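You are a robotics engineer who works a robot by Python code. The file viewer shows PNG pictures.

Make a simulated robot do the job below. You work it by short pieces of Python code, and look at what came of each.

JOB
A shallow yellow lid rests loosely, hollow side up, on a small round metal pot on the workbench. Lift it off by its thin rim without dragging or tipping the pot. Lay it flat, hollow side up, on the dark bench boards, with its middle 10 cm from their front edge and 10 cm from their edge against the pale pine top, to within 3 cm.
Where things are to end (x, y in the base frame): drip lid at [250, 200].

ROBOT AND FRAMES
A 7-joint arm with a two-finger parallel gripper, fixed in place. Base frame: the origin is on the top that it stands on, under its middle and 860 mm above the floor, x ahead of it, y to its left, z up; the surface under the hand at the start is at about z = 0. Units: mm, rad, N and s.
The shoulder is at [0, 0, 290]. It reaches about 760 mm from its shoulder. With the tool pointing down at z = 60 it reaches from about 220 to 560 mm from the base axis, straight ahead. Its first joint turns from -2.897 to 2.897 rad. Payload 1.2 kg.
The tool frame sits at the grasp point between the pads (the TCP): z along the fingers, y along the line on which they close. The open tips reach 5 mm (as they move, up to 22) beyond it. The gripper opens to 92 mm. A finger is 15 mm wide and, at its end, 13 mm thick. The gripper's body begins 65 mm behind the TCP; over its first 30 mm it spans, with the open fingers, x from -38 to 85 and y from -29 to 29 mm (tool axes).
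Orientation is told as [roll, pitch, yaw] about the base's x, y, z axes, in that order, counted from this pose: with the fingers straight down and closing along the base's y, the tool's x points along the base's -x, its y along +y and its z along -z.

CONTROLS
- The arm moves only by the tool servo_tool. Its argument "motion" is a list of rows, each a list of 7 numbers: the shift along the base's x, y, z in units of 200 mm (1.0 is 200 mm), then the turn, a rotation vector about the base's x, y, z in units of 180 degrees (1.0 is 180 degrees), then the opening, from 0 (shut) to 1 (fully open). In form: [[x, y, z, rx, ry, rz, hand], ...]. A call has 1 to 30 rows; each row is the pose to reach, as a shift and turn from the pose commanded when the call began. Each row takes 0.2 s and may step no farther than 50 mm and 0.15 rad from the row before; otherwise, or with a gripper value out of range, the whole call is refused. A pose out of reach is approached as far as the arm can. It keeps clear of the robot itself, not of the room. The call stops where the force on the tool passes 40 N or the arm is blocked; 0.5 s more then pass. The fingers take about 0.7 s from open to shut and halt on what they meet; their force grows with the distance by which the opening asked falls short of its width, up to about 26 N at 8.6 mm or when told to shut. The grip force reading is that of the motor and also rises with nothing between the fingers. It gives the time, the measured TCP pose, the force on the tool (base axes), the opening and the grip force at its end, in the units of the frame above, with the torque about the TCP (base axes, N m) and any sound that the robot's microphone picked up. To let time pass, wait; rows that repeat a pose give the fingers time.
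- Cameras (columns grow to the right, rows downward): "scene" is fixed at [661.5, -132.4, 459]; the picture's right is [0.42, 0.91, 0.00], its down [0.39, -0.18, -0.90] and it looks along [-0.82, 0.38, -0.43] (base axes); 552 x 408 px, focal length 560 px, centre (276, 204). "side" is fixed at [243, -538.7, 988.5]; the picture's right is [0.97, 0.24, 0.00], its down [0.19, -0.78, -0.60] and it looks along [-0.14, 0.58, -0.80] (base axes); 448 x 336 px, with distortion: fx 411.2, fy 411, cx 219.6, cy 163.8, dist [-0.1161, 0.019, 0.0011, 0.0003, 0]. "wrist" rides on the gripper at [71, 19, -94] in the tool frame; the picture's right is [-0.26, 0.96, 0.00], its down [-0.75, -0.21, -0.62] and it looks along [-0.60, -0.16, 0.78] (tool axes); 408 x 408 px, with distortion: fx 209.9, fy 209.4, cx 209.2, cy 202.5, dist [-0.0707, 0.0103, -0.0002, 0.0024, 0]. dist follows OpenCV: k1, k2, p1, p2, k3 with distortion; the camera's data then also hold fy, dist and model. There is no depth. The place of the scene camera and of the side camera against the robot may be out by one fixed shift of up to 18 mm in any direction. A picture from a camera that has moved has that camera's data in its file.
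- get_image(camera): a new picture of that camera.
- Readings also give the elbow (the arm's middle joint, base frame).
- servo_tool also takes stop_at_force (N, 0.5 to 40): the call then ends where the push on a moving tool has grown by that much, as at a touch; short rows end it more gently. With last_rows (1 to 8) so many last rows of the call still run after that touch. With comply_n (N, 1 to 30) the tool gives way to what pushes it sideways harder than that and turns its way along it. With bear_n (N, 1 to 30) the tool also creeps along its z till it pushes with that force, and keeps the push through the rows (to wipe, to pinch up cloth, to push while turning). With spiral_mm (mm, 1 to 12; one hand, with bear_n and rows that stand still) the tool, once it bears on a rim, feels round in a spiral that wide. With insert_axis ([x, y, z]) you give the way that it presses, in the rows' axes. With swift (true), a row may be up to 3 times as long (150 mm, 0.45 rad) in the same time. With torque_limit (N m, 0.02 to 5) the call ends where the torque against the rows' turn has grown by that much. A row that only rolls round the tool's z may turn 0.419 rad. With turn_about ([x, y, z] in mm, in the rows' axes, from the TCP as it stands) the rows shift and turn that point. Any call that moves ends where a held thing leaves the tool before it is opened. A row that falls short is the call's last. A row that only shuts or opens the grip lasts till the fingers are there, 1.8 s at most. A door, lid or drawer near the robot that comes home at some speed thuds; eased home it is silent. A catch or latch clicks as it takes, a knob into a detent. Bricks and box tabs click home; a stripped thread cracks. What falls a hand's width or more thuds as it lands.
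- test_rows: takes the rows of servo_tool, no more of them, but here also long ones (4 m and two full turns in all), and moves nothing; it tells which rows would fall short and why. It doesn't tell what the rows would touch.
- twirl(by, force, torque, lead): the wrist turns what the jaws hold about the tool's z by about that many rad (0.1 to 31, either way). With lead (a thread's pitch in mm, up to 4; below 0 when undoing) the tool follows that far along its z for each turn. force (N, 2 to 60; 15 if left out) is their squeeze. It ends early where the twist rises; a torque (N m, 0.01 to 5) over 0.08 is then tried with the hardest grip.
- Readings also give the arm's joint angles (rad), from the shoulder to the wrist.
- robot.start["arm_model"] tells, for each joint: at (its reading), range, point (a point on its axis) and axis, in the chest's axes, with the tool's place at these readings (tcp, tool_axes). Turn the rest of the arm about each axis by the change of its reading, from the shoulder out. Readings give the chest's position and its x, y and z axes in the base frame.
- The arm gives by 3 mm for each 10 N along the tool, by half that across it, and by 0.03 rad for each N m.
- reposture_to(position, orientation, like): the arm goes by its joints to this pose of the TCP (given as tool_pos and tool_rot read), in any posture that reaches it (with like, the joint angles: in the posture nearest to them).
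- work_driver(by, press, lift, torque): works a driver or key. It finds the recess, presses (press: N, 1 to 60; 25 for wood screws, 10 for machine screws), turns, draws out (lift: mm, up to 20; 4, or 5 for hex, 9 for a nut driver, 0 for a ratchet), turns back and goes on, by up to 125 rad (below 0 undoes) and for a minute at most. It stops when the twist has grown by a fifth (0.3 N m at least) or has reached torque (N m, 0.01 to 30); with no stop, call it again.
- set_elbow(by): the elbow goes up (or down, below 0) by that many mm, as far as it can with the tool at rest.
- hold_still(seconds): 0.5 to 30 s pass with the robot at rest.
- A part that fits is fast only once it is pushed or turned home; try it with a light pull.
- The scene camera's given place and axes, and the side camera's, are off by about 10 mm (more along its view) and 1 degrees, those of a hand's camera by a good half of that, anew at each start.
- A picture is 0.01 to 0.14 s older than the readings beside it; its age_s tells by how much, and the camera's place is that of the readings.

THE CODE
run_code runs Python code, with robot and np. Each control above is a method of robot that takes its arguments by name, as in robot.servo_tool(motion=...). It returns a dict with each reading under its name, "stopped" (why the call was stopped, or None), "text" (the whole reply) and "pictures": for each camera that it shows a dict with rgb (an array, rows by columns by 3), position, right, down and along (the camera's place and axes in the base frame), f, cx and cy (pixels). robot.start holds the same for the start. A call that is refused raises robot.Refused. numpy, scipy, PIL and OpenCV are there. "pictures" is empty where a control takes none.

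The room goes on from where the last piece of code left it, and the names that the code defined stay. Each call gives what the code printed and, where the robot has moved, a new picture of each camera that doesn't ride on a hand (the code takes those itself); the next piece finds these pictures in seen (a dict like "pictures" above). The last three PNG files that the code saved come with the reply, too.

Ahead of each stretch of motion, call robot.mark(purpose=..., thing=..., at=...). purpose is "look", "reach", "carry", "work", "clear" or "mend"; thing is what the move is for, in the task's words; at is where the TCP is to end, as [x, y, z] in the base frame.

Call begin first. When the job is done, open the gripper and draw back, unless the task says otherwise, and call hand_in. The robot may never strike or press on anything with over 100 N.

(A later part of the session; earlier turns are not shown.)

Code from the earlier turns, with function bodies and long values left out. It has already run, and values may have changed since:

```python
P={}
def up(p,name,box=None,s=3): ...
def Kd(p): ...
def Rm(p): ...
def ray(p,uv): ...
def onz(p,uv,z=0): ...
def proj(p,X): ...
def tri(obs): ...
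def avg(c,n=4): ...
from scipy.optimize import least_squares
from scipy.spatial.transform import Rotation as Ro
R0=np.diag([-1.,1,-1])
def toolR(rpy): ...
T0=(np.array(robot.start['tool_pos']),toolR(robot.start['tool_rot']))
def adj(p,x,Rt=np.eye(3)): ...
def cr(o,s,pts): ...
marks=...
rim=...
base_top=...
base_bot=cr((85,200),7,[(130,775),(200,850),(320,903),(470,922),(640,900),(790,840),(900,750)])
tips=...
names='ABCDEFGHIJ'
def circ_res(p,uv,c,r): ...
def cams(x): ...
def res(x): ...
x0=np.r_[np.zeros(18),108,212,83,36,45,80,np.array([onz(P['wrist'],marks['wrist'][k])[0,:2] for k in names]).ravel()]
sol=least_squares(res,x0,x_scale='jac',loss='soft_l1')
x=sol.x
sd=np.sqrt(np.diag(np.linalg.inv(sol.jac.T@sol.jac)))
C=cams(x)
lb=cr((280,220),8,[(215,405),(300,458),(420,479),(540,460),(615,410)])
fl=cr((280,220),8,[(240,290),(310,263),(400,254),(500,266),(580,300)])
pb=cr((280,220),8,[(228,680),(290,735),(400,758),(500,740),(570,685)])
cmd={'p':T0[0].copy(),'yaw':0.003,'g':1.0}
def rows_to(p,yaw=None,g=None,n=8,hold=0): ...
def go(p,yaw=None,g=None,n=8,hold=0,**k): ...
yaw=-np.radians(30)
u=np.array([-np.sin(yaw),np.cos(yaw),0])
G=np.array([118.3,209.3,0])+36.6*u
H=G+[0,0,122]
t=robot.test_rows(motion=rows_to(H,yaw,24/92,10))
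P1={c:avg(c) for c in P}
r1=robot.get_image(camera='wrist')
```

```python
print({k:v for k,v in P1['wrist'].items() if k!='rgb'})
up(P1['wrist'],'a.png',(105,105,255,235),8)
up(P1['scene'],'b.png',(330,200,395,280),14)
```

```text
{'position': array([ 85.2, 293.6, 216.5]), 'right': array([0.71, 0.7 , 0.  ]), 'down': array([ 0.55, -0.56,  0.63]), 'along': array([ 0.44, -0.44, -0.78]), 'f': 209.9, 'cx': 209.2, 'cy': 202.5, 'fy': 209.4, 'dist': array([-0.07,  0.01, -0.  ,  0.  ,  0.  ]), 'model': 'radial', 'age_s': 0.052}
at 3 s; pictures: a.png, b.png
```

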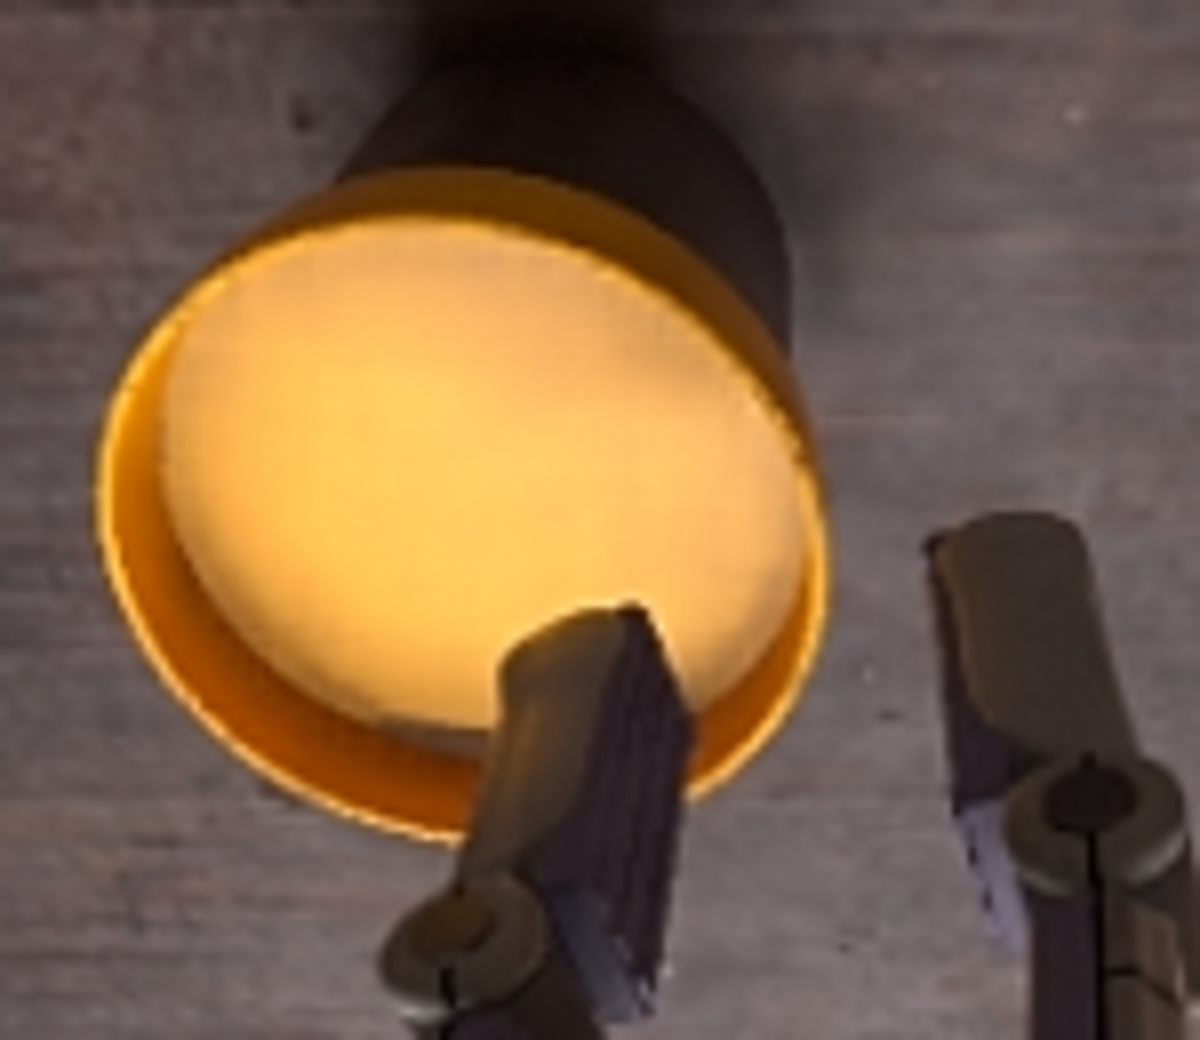

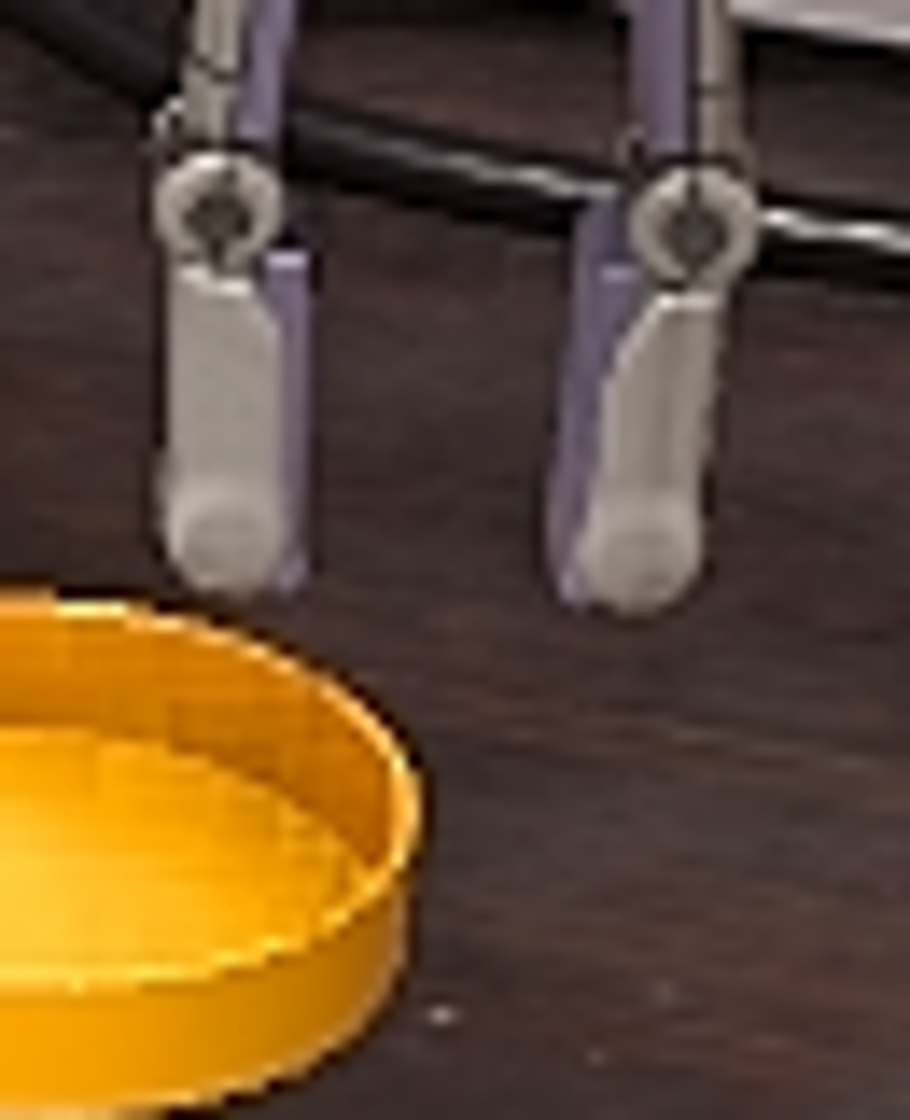

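```python
T1=(np.array([134.5,241.1,122.6]),toolR([.002,-.002,-.524]))
marks['wrist'].pop('I',None)
marks['w1']=dict(zip('ABCDEFHIJ',cr((0,0),3,[(877,374),(817.5,588),(950.5,401),(935,439.5),(997.5,478),(915.5,588),(1091,97),(937,617),(902,758)])))
rim['w1']=cr((105,105),8,[(104,490),(130,378),(200,296),(300,240),(430,220),(560,247),(680,325),(770,420),(820,560),(795,680),(730,770),(430,837),(310,800),(200,715),(130,600)])
tips1={'w1':[((7.5,-1),cr((105,105),8,(640,603))),((-7.5,-1),cr((105,105),8,(697,722))),((7.5,1),cr((105,105),8,(922,540)))],
'scene':[((-7.5,-1),cr((330,200),14,(305,592))),((-7.5,1),cr((330,200),14,(562,605)))]}
def cams(x): 
    w1=adj(P1['wrist'],x[12:18],T1[1]);w0=adj(adj(P['wrist'],x[12:18],T0[1]),x[46:52])
    return {'scene':adj(P['scene'],x[0:6]),'side':adj(P['side'],x[6:12]),'wrist':w0,'w1':w1}
def res(x):
    C=cams(x);r=[x[0:3]/13,x[3:6]/.015,x[6:9]/13,x[9:12]/.015,x[12:15]/5,x[15:18]/.009,x[46:49]/1,x[49:52]/.002,[(x[45]-11.8)/.5]]
    M=dict(zip(names,np.c_[x[24:44].reshape(-1,2),np.zeros(10)+x[52]]));r.append([x[52]/1.5])
    for c in C:
        for k,uv in marks[c].items(): r.append((proj(C[c],M[k])[0]-uv)/.5)
        r.append(circ_res(C[c],rim[c],x[18:21],x[21])/.4)
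        cc=adj(P['wrist'],x[12:18],T0[1]) if c=='wrist' else C[c]
        for t,uv in tips.get(c,[]): r.append((proj(cc,T0[0]+T0[1]@np.array(t))[0]-uv)/(1 if c=='scene' else 2))
        for t,uv in tips1.get(c,[]): r.append((proj(cc,T1[0]+T1[1]@np.array([t[0],t[1]*x[45],x[44]]))[0]-uv)/(.4 if c=='scene' else .8))
    r.append(circ_res(C['scene'],base_top,np.array([0,0,x[22]]),x[23])/1.5)
    r.append(circ_res(C['scene'],base_bot,np.array([0,0,x[52]]),x[23])/1.5)
    return np.concatenate(r)
sol=least_squares(res,np.r_[x[:44],21,11.8,np.zeros(7)],x_scale='jac',loss='soft_l1');x=sol.x
sd=np.sqrt(np.diag(np.linalg.inv(sol.jac.T@sol.jac)))
for i in range(3): print(x[6*i:6*i+3],np.degrees(x[6*i+3:6*i+6]))
print('lid',x[18:22],sd[18:22],'base',x[22:24],'corner',x[42:44],'tip',x[44:46],sd[44:46],'table',x[52],sd[52]);print(np.round(sol.fun,1))
C=cams(x)
print('lid bottom',least_squares(lambda z:circ_res(C['scene'],lb,np.r_[x[18:20],z],x[21]+.6),[70]).x)
print('lid floor',least_squares(lambda z:circ_res(C['scene'],fl,np.r_[x[18:20],z],x[21]-.6),[70]).x)
fl1=cr((105,105),8,[(163,450),(190,560),(260,650),(350,718),(450,752)])
print('lid floor w',least_squares(lambda z:circ_res(C['w1'],fl1,np.r_[x[18:20],z],x[21]-.6),[70]).x)
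print('pot',least_squares(lambda z:circ_res(C['scene'],pb,np.r_[z[:2],x[52]],z[2]),[108,212,30]).x)
G=np.r_[x[18:20],0]+x[21]*u;print('G',G,'rel tool',T1[1].T@(G-T1[0]))
```

```text
[18.43 -8.56 -3.27] [ 0.38  0.25 -0.26]
[10.24 -1.81 -0.77] [-0.49 -1.03  0.27]
[ 8.08  3.58 -3.96] [0.11 0.11 0.36]
lid [116.16 209.86  73.44  36.66] [0.43 0.39 0.86 0.18] base [42.96 83.81] corner [392.48 204.56] tip [22.71 11.98] [0.86 0.29] table -1.2190711592614596 0.9648383438214617
[  1.4  -0.7  -0.3   0.4   0.3  -0.3   0.8  -0.1  -0.1  -0.6  -1.2   0.3
   1.6   0.7  -0.8   0.2   0.2   0.7  -1.4   0.5  -0.4   0.7   0.3   0.1
   0.4  -0.8   1.1  -0.4  -0.5   0.2   0.7  -0.2  -0.4  -0.6  -0.4  -0.1
   0.   -0.3   0.1   0.2   0.1   0.2   0.    0.    0.2  -0.   -0.    0.3
   0.1   0.   -0.4   1.4   0.4  -0.1  -0.4   0.3   0.1  -0.2   0.7   0.2
   1.7   0.2  -0.6   0.1  -0.6  -0.3   0.5   0.3  -0.7   1.9   0.7   1.2
   1.2  -0.6   0.4   1.4 -16.8 -10.2  -0.7  -2.1   0.7  -0.3  -0.2   0.1
   0.6  -0.1  -0.6   0.   -0.2  -0.2   0.9   0.4  -0.   -0.4   0.1  -0.1
   0.1   0.2   0.2  -0.1  -0.2   0.4   0.2  -0.3   0.3   1.   -0.   -0.1
  -0.4   0.1  -1.    0.4  -0.4  -0.2  -1.1  -0.2  -0.7  -0.4  -0.3  -0.1
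   1.3   0.    1.1  -0.1   0.1  -0.3   0.7   0.   -0.5   0.   -0.1  -0.3
  -0.    0.2   0.3   0.1  -0.   -0.1   0.    0.   -0.1   0.1  -0.   -0.1
  -0.4   0.4   0.6  -0.2   0.3  -0.5  -1.3  -0.6   2.7   1.6   0.2   0.7
  -0.5  -0.1  -1.    0.4   2.2  -0.   -0.4  -0.2   2.2  -1.2  -0.9  -0.3
  -1.1  -0.2  -0.2  -0.4  -0.2  -0.1   0.    0.1  -0.2   0.2  -0.1   0.6
   0.8   0.3  -0.1  -0.1   0.2   0.6]
lid bottom [59.37]
lid floor [59.71]
lid floor w [57.77]
pot [114.85 209.96  31.31]
G [134.49 241.61   0.  ] rel tool [  0.51   0.19 122.6 ]
at 3 s; pictures: none, as the robot has not moved
```

```python
robot.mark(purpose='reach',thing='thin rim of the yellow lid',at=[134.5,241.5,86.6])
r2=go(cmd['p']+[0,0.2,-36],n=5,stop_at_force=5)
P2={c:avg(c) for c in ('scene','wrist')}
up(P2['wrist'],'a.png',(80,105,255,255),7)
up(P2['scene'],'b.png',(295,215,395,320),10)
```

```text
time: 4.5
tool_pos: [136.4, 241.4, 86.9]
tool_rot: [0.002, -0.002, -0.524]
ft_force: [-0.3, 0.1, 0.6]
ft_torque: [-0.04, 0.01, 0.04]
gripper_width: 23.6
finger_force: 0.0
joint angles: [-1.004, 0.504, 0.07, 2.327, 0.037, 0.311, 1.58]
elbow: [85.8, 142.6, 528.7]
joints allow a turn about the tool's z of: [1.396, -4.538]
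chest position: [1.0, -0.2, 290.4]
chest axes: [[1.0, 0.0, 0.0], [0.0, 1.0, 0.0], [0.0, 0.0, 1.0]]
at 5 s; pictures: scene, side, a.png, b.png
```

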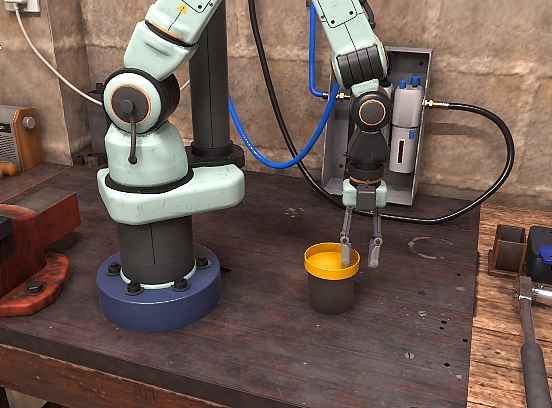

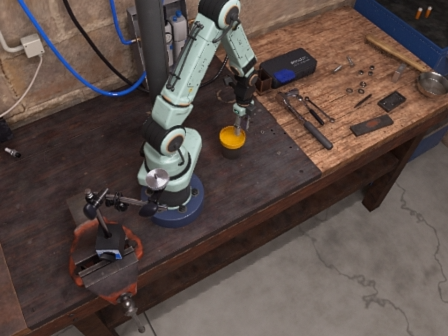

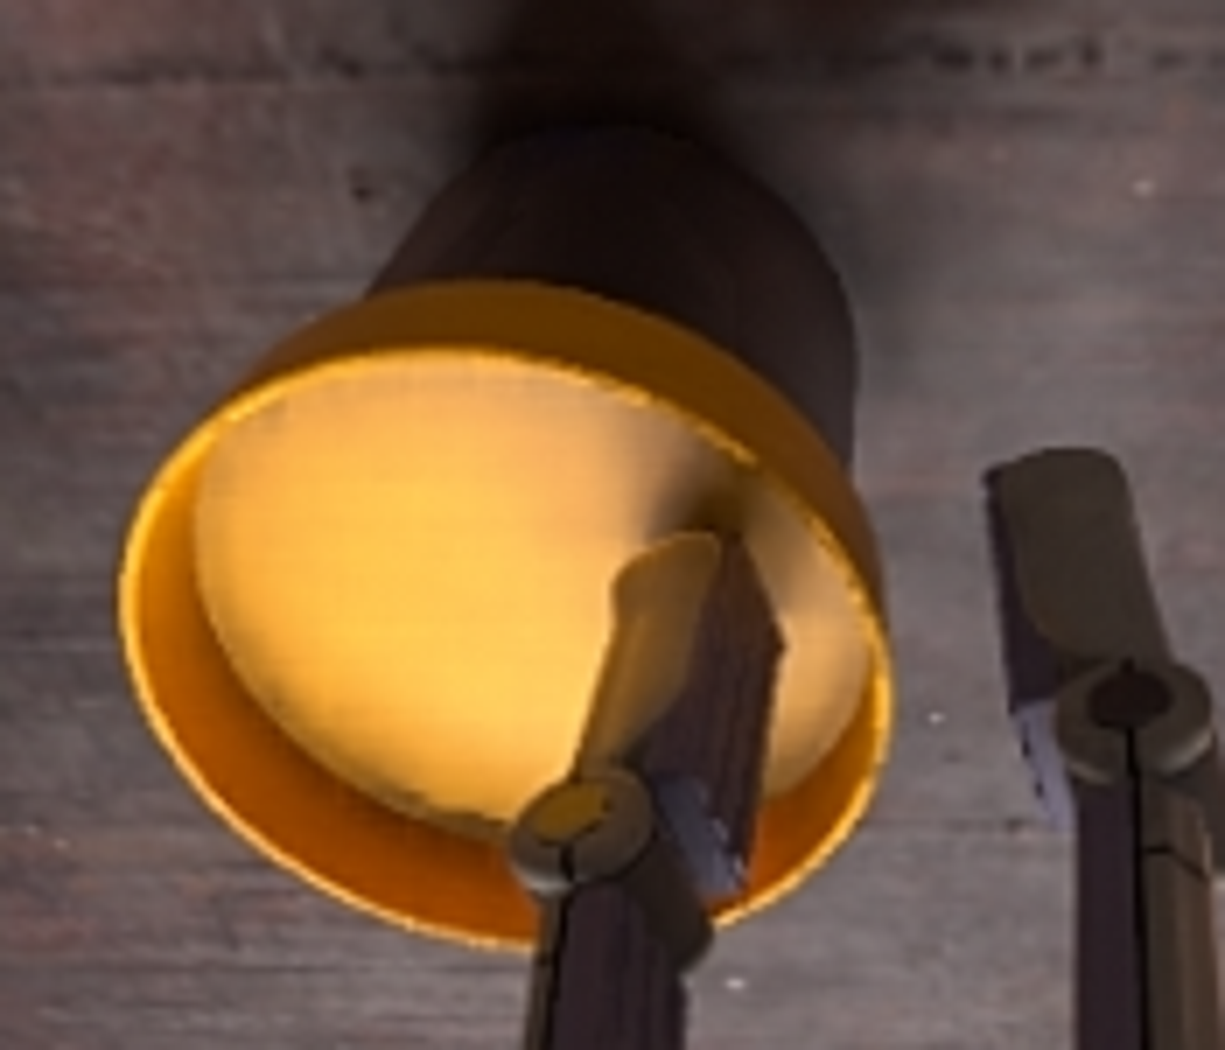

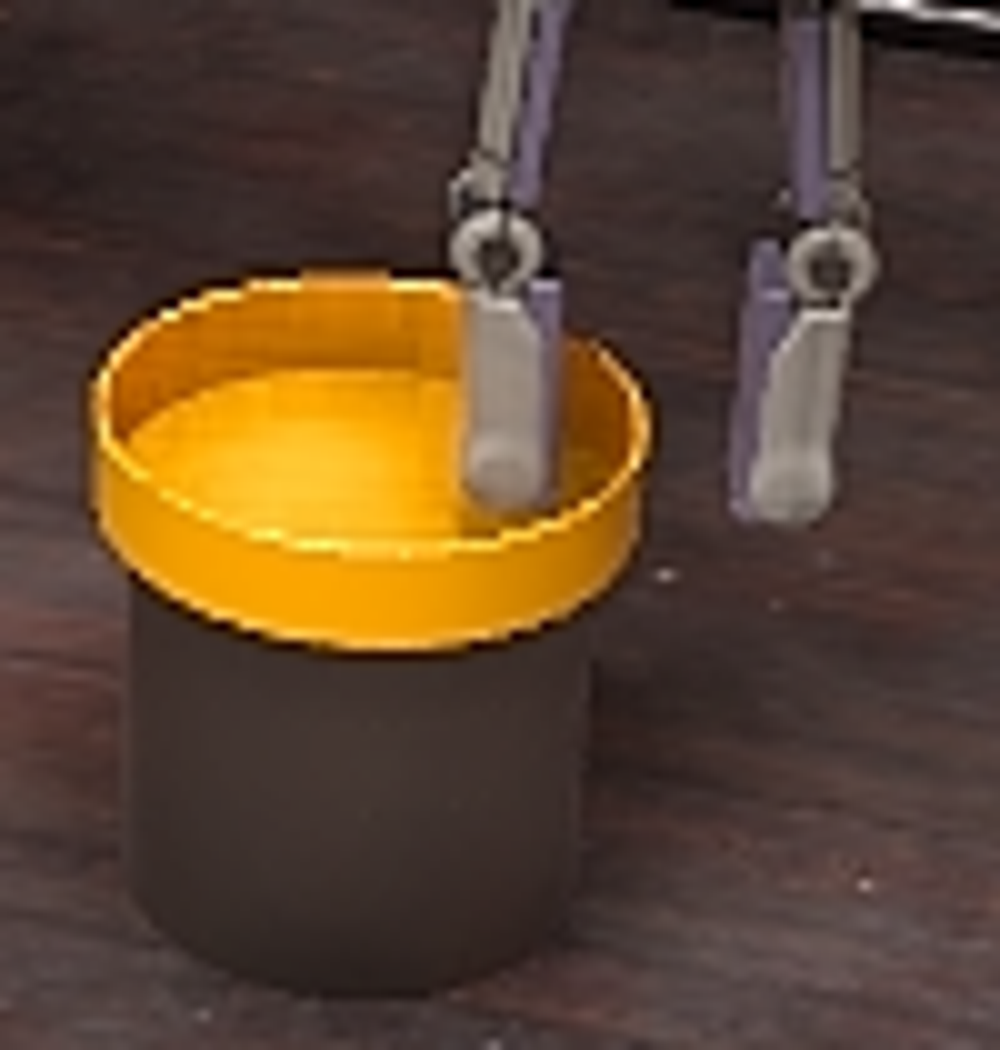

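```python
robot.mark(purpose='reach',thing='thin rim of the yellow lid',at=[136.4,241.4,86.9])
r3=go(cmd['p'],g=0,n=1)
P3={c:avg(c) for c in ('scene','wrist')}
up(P3['wrist'],'a.png',(80,105,255,255),7)
up(P3['scene'],'b.png',(295,215,395,320),10)
```

```text
time: 5.3
tool_pos: [135.3, 242.7, 86.3]
tool_rot: [0.001, -0.002, -0.524]
ft_force: [0.0, -0.1, 2.5]
mean force: [-0.11, 0.1, 1.35]
ft_torque: [-0.02, 0.0, 0.0]
gripper_width: 5.1
finger_force: 24.0
joint angles: [-1.004, 0.503, 0.07, 2.327, 0.037, 0.314, 1.58]
elbow: [88.9, 140.4, 531.0]
joints allow a turn about the tool's z of: [1.396, -4.538]
chest position: [1.0, -0.2, 290.4]
chest axes: [[1.0, 0.0, 0.0], [0.0, 1.0, 0.0], [0.0, 0.0, 1.0]]
at 5 s; pictures: scene, side, a.png, b.png
```

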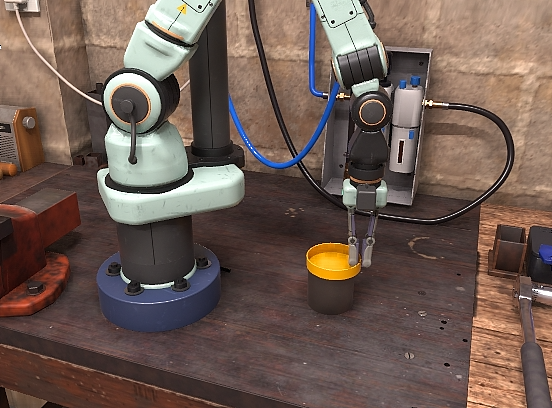

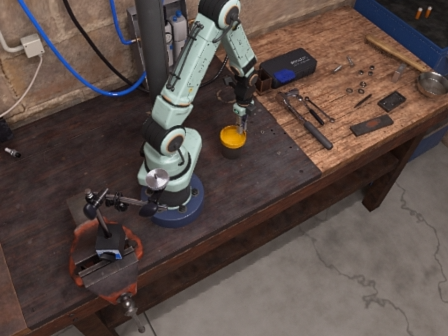

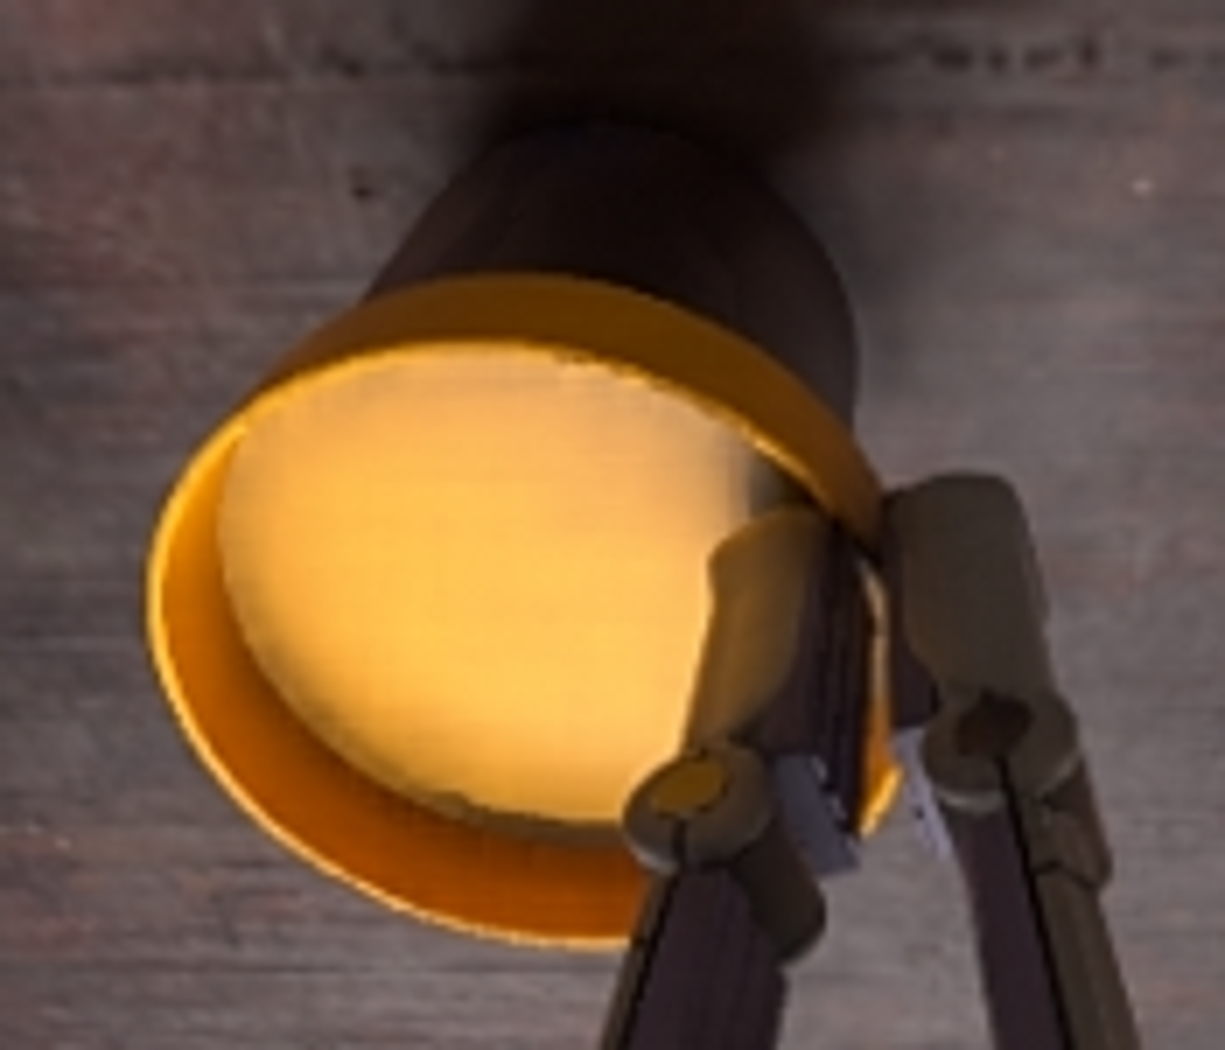

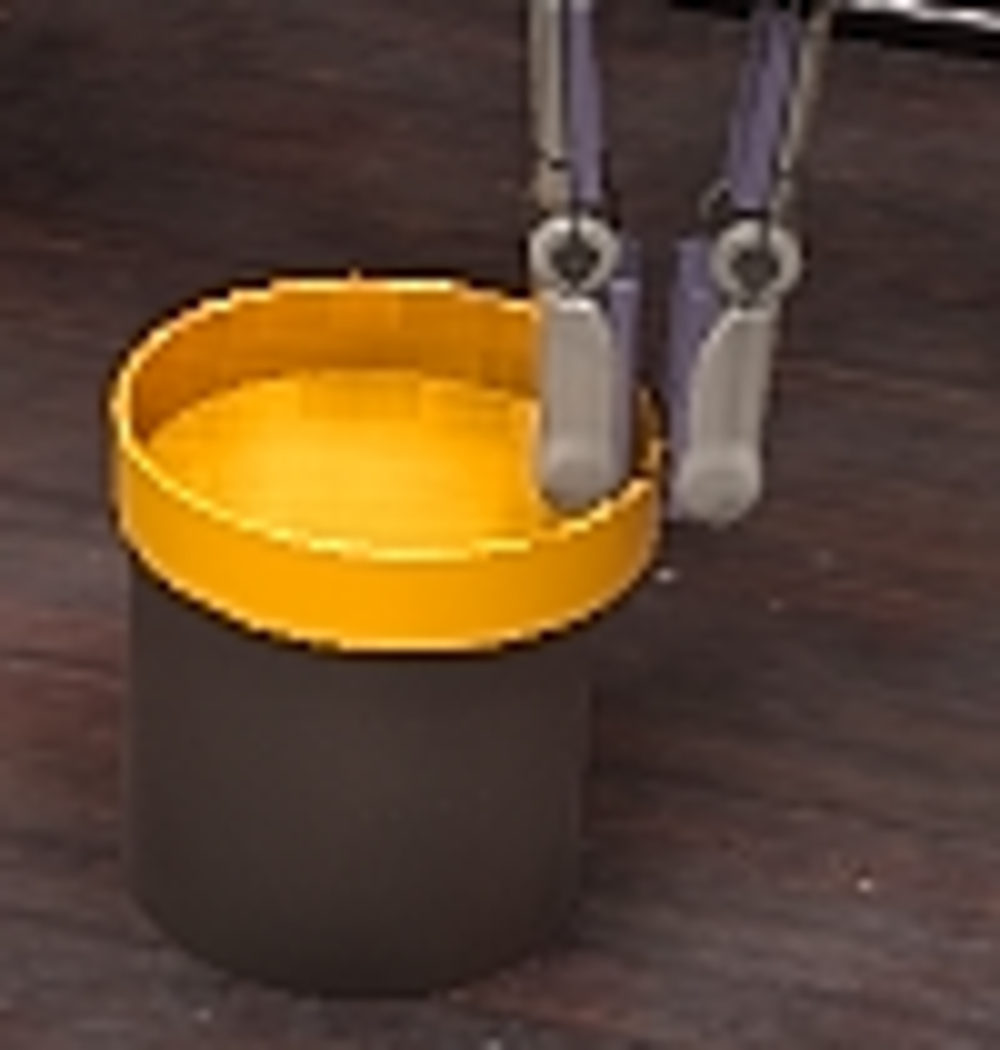

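```python
E=np.array([250,200,0])+35*u
robot.mark(purpose='carry',thing='yellow lid',at=[float(E[0]),float(E[1]),26.])
r4=go(cmd['p']+[0,0,32],n=5)
P4={c:avg(c) for c in ('scene','wrist')}
up(P4['wrist'],'a.png',(80,105,255,255),7)
up(P4['scene'],'b.png',(295,205,395,320),10)
```

```text
time: 6.7
tool_pos: [137.4, 242.0, 117.8]
tool_rot: [0.002, -0.002, -0.524]
ft_force: [1.2, -0.2, -0.7]
ft_torque: [-0.02, 0.0, -0.02]
gripper_width: 5.1
finger_force: 24.0
joint angles: [-0.997, 0.391, 0.077, 2.32, 0.033, 0.431, 1.58]
elbow: [71.7, 118.3, 545.0]
joints allow a turn about the tool's z of: [1.396, -4.538]
chest position: [1.0, -0.2, 290.4]
chest axes: [[1.0, 0.0, 0.0], [0.0, 1.0, 0.0], [0.0, 0.0, 1.0]]
at 7 s; pictures: scene, side, a.png, b.png
```

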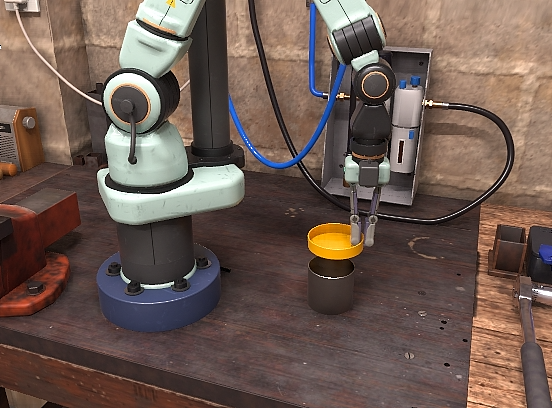

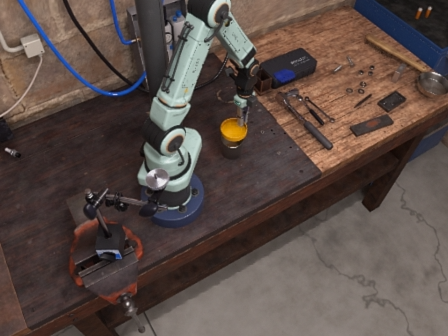

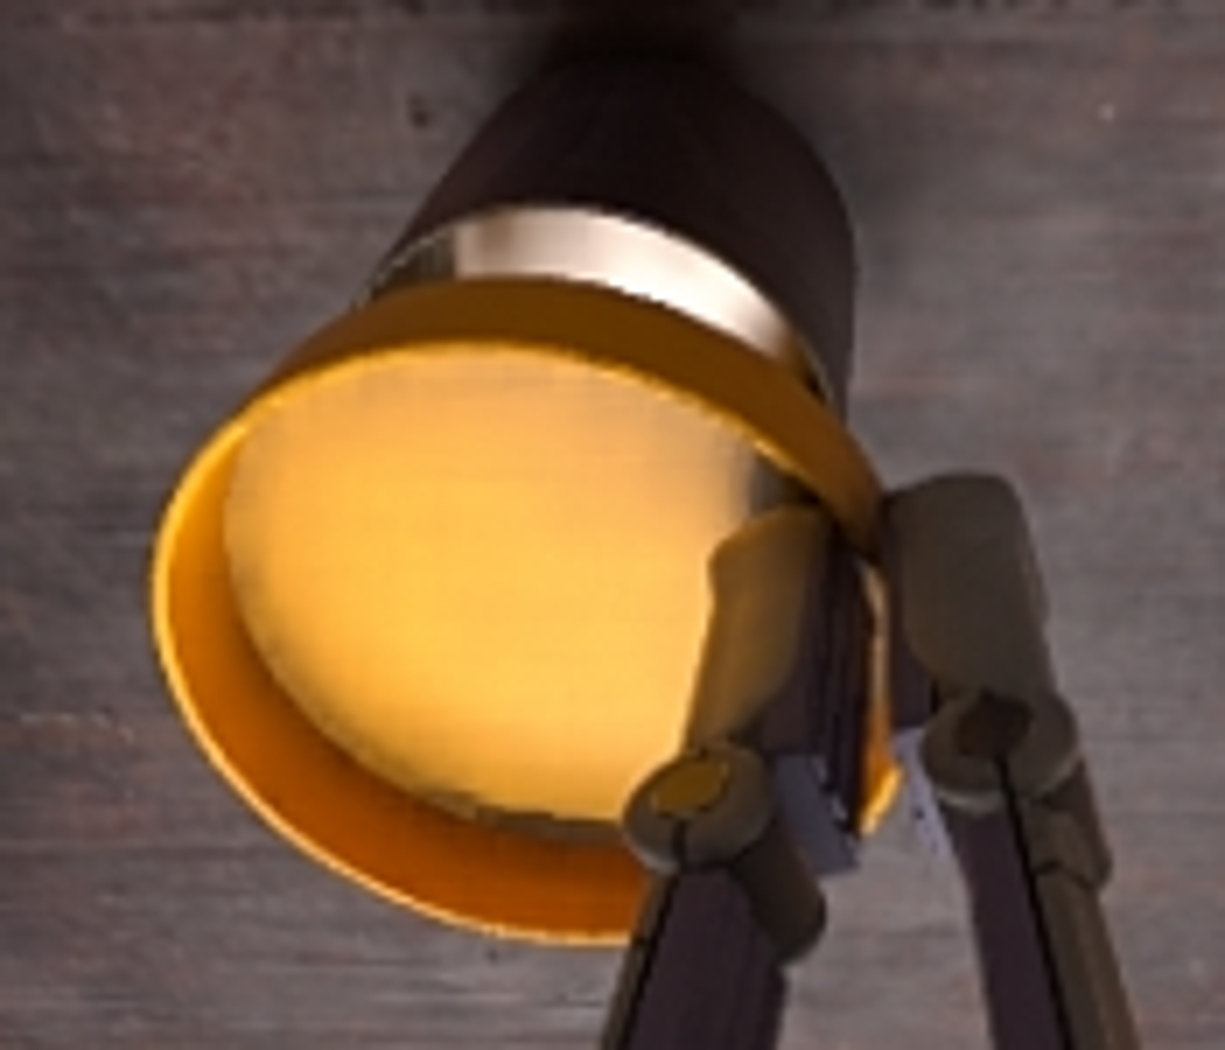

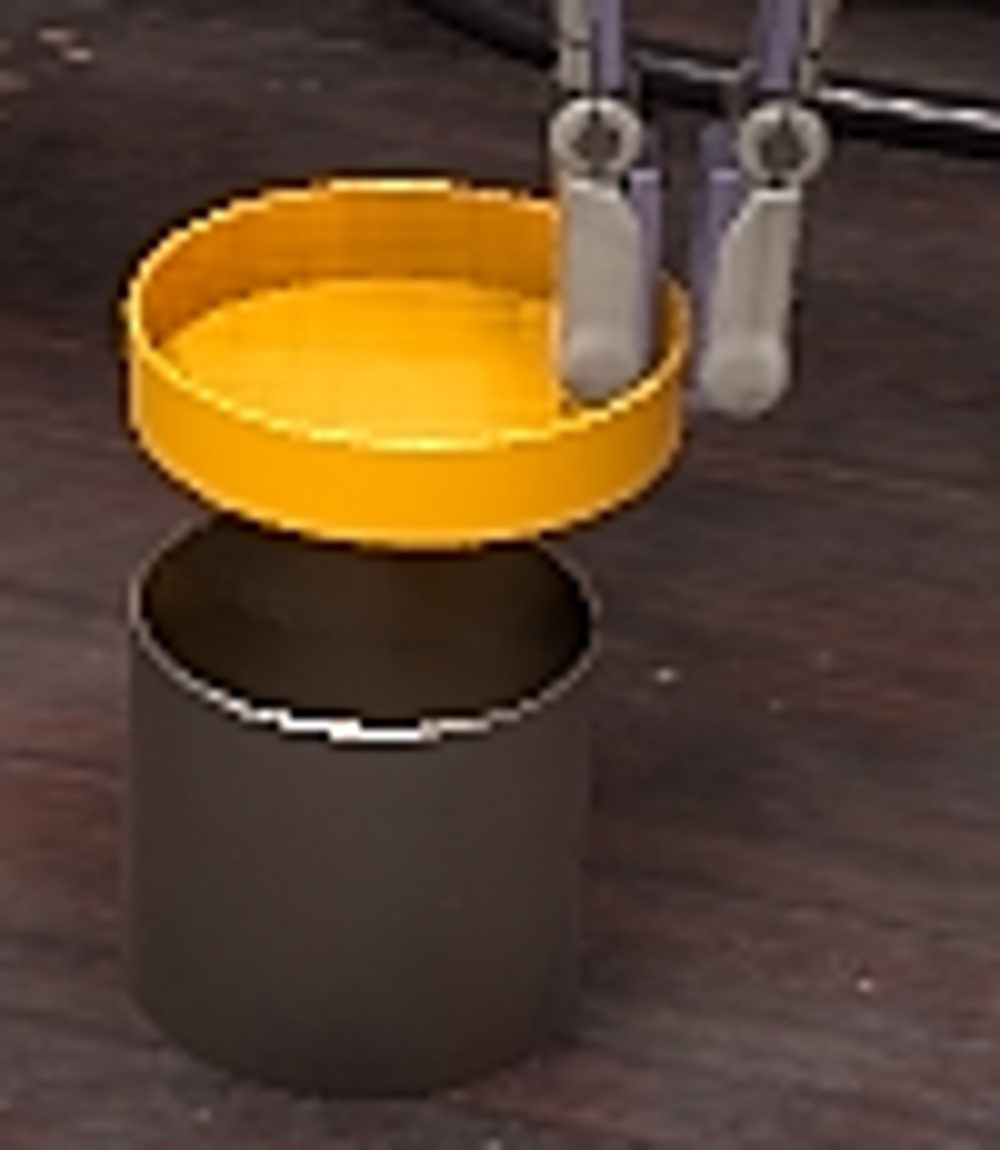

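```python
E=np.array([250,201,0])+35.5*u
a=cmd['p'].copy();b=np.r_[E[:2],37.]
rows=[];n=11
ss=lambda t:(lambda q:q*q*(3-2*q))(min(1,max(0,t)))
for i in range(1,n+1):
    t=i/n;h=ss(t/.8);v=ss((t-.36)/.64)
    d=np.r_[(b-a)[:2]*h,(b-a)[2]*v]
    rows.append([*map(float,d/200),0,0,0,0])
    c=a+d-35.5*u;gap=np.linalg.norm(c[:2]-[115,210])-69
    assert gap>25 or c[2]>110,(gap,c)
t=robot.test_rows(motion=rows+[[rows[-1][0],rows[-1][1],rows[-1][2]-.07,0,0,0,0]]);print(t['text'])
assert 'every row' in t['text']
robot.mark(purpose='carry',thing='yellow lid',at=[float(E[0]),float(E[1]),26.])
r5=robot.servo_tool(motion=rows);print(r5['text']);cmd['p']=b
if not r5['stopped']:
    r6=go(np.r_[E[:2],24.],n=7,stop_at_force=3)
P6={c:avg(c) for c in ('scene','wrist')}
up(P6['wrist'],'a.png',None,3)
up(P6['scene'],'b.png',(320,290,450,400),8)
```

```text
every row is in reach
time: 9.2
tool_pos: [265.7, 233.0, 37.6]
tool_rot: [0.002, -0.002, -0.524]
ft_force: [-0.4, 0.6, 1.0]
ft_torque: [0.01, 0.0, -0.02]
gripper_width: 5.1
finger_force: 24.1
joint angles: [-0.784, 0.789, -0.093, 1.977, -0.07, 0.374, 1.271]
elbow: [162.2, 160.5, 470.5]
joints allow a turn about the tool's z of: [1.745, -4.538]
chest position: [1.0, -0.2, 290.4]
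chest axes: [[1.0, 0.0, 0.0], [0.0, 1.0, 0.0], [0.0, 0.0, 1.0]]
time: 11.2
tool_pos: [266.4, 233.1, 26.1]
tool_rot: [0.001, -0.002, -0.524]
ft_force: [-0.4, 0.1, 1.1]
ft_torque: [-0.04, 0.02, 0.01]
gripper_width: 5.1
finger_force: 24.1
joint angles: [-0.778, 0.824, -0.091, 1.965, -0.07, 0.353, 1.267]
elbow: [168.9, 162.1, 467.1]
joints allow a turn about the tool's z of: [1.92, -4.538]
chest position: [1.0, -0.2, 290.4]
chest axes: [[1.0, 0.0, 0.0], [0.0, 1.0, 0.0], [0.0, 0.0, 1.0]]
stopped in row 7: the force on the tool changed by as much as was asked; the commanded pose now lies on the row's line, as far along as the tool got
at 11 s; pictures: scene, side, a.png, b.png
```

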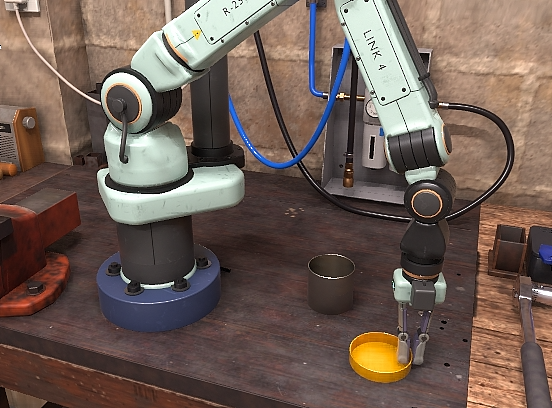

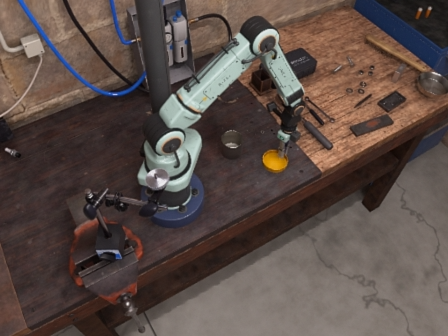

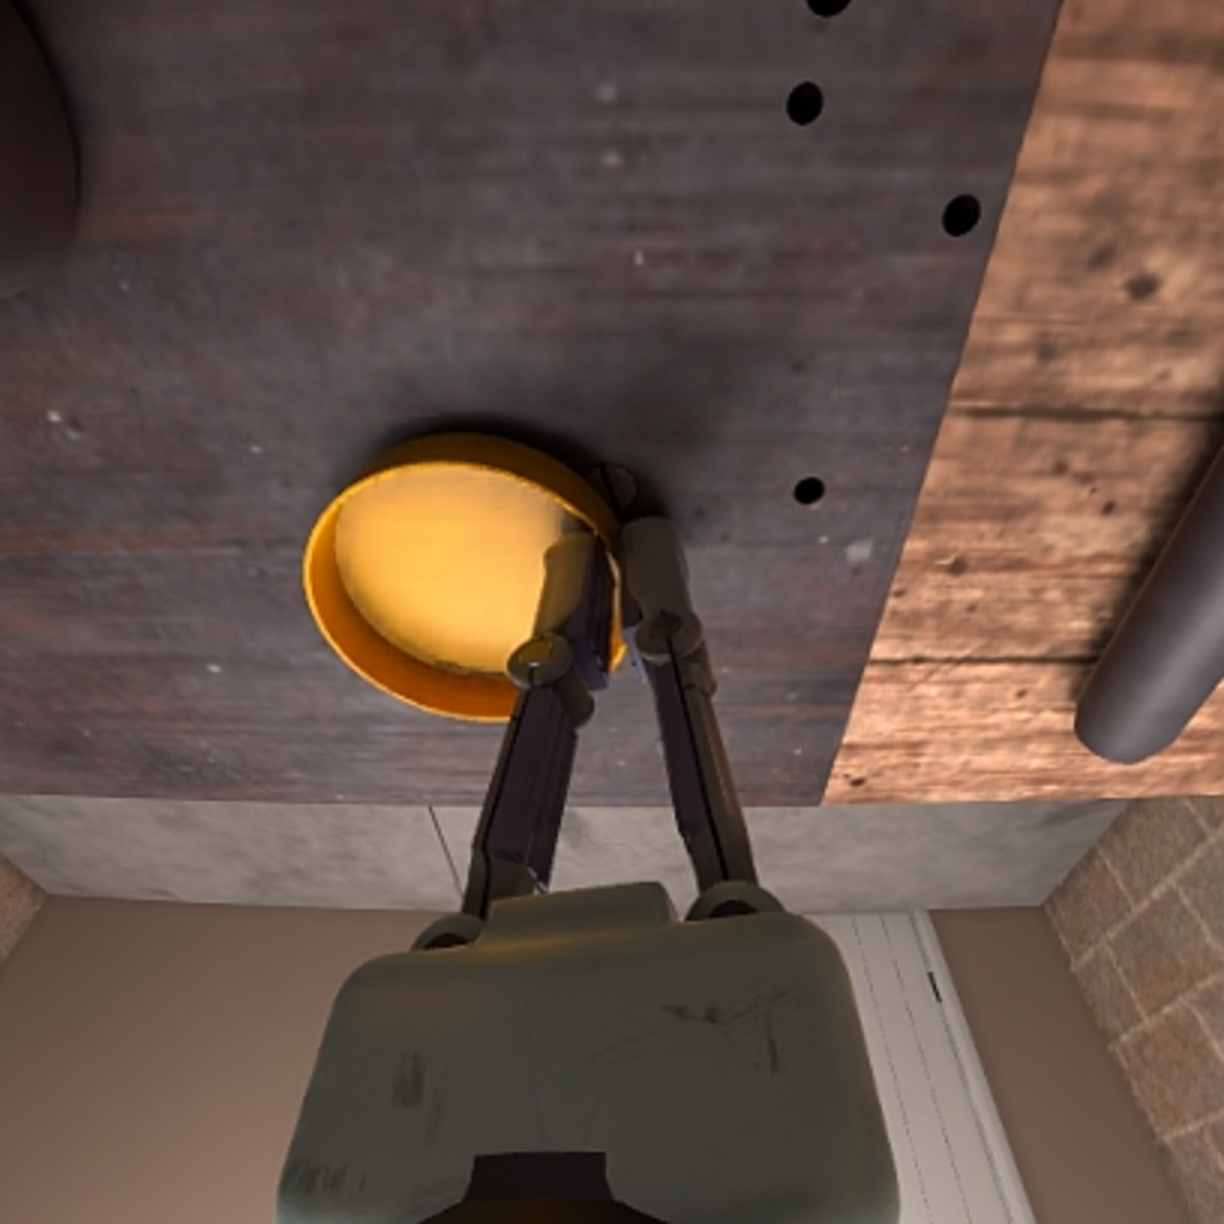

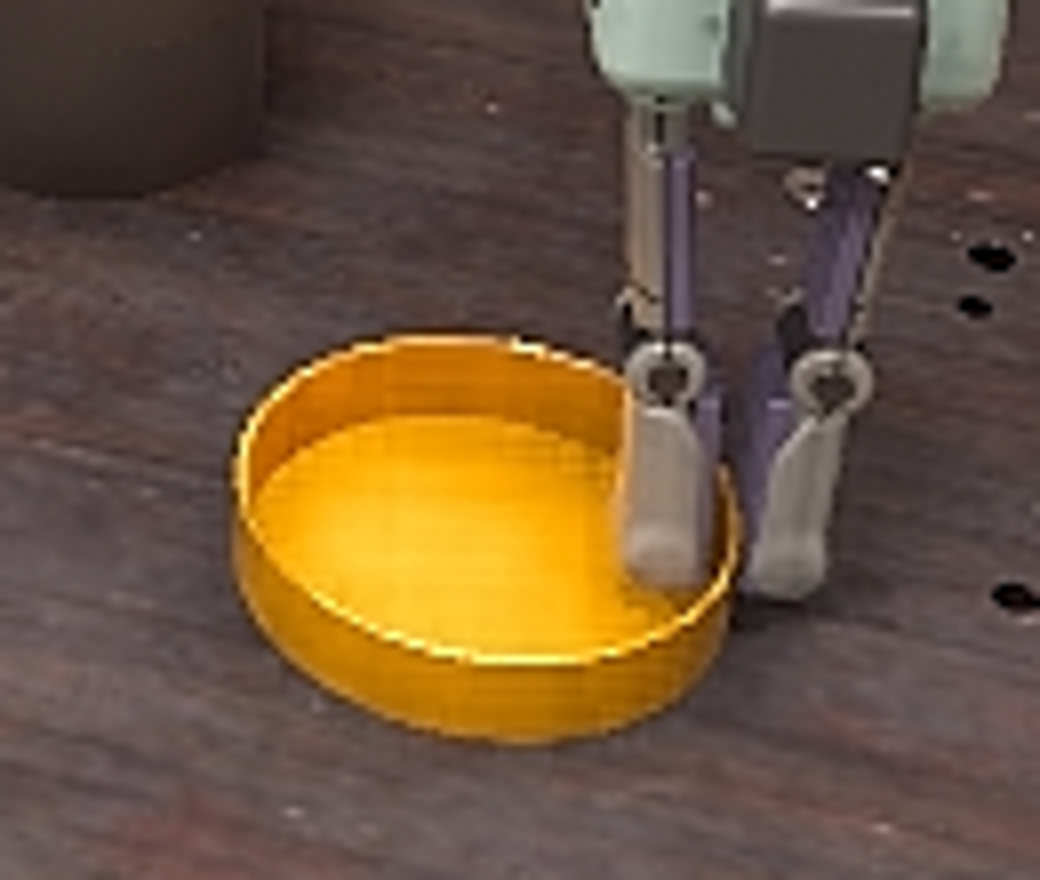

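```python
robot.mark(purpose='clear',thing='yellow lid',at=[267.,232.,156.])
g=24/92
rows=[[0,0,0,0,0,0,g]]+[[0,0,z/200,0,0,0,gg] for z,gg in [(6,g),(22,g),(47,g),(76,.5),(103,.75),(122,1),(130,1)]]
r7=robot.servo_tool(motion=rows);print(r7['text'])
P7={c:avg(c) for c in ('scene','wrist')}
up(P7['wrist'],'a.png',None,3)
up(P7['scene'],'b.png',(295,240,450,400),7)
```

```text
time: 13.7
tool_pos: [267.1, 232.7, 157.7]
tool_rot: [0.004, -0.003, -0.524]
ft_force: [0.3, -0.8, -0.8]
ft_torque: [-0.03, 0.01, -0.03]
gripper_width: 92.2
finger_force: 0.0
joint angles: [-0.778, 0.454, -0.086, 1.976, -0.049, 0.709, 1.258]
elbow: [109.6, 104.7, 538.6]
joints allow a turn about the tool's z of: [1.745, -4.363]
chest position: [1.0, -0.2, 290.4]
chest axes: [[1.0, 0.0, 0.0], [0.0, 1.0, 0.0], [0.0, 0.0, 1.0]]
at 14 s; pictures: scene, side, a.png, b.png
```

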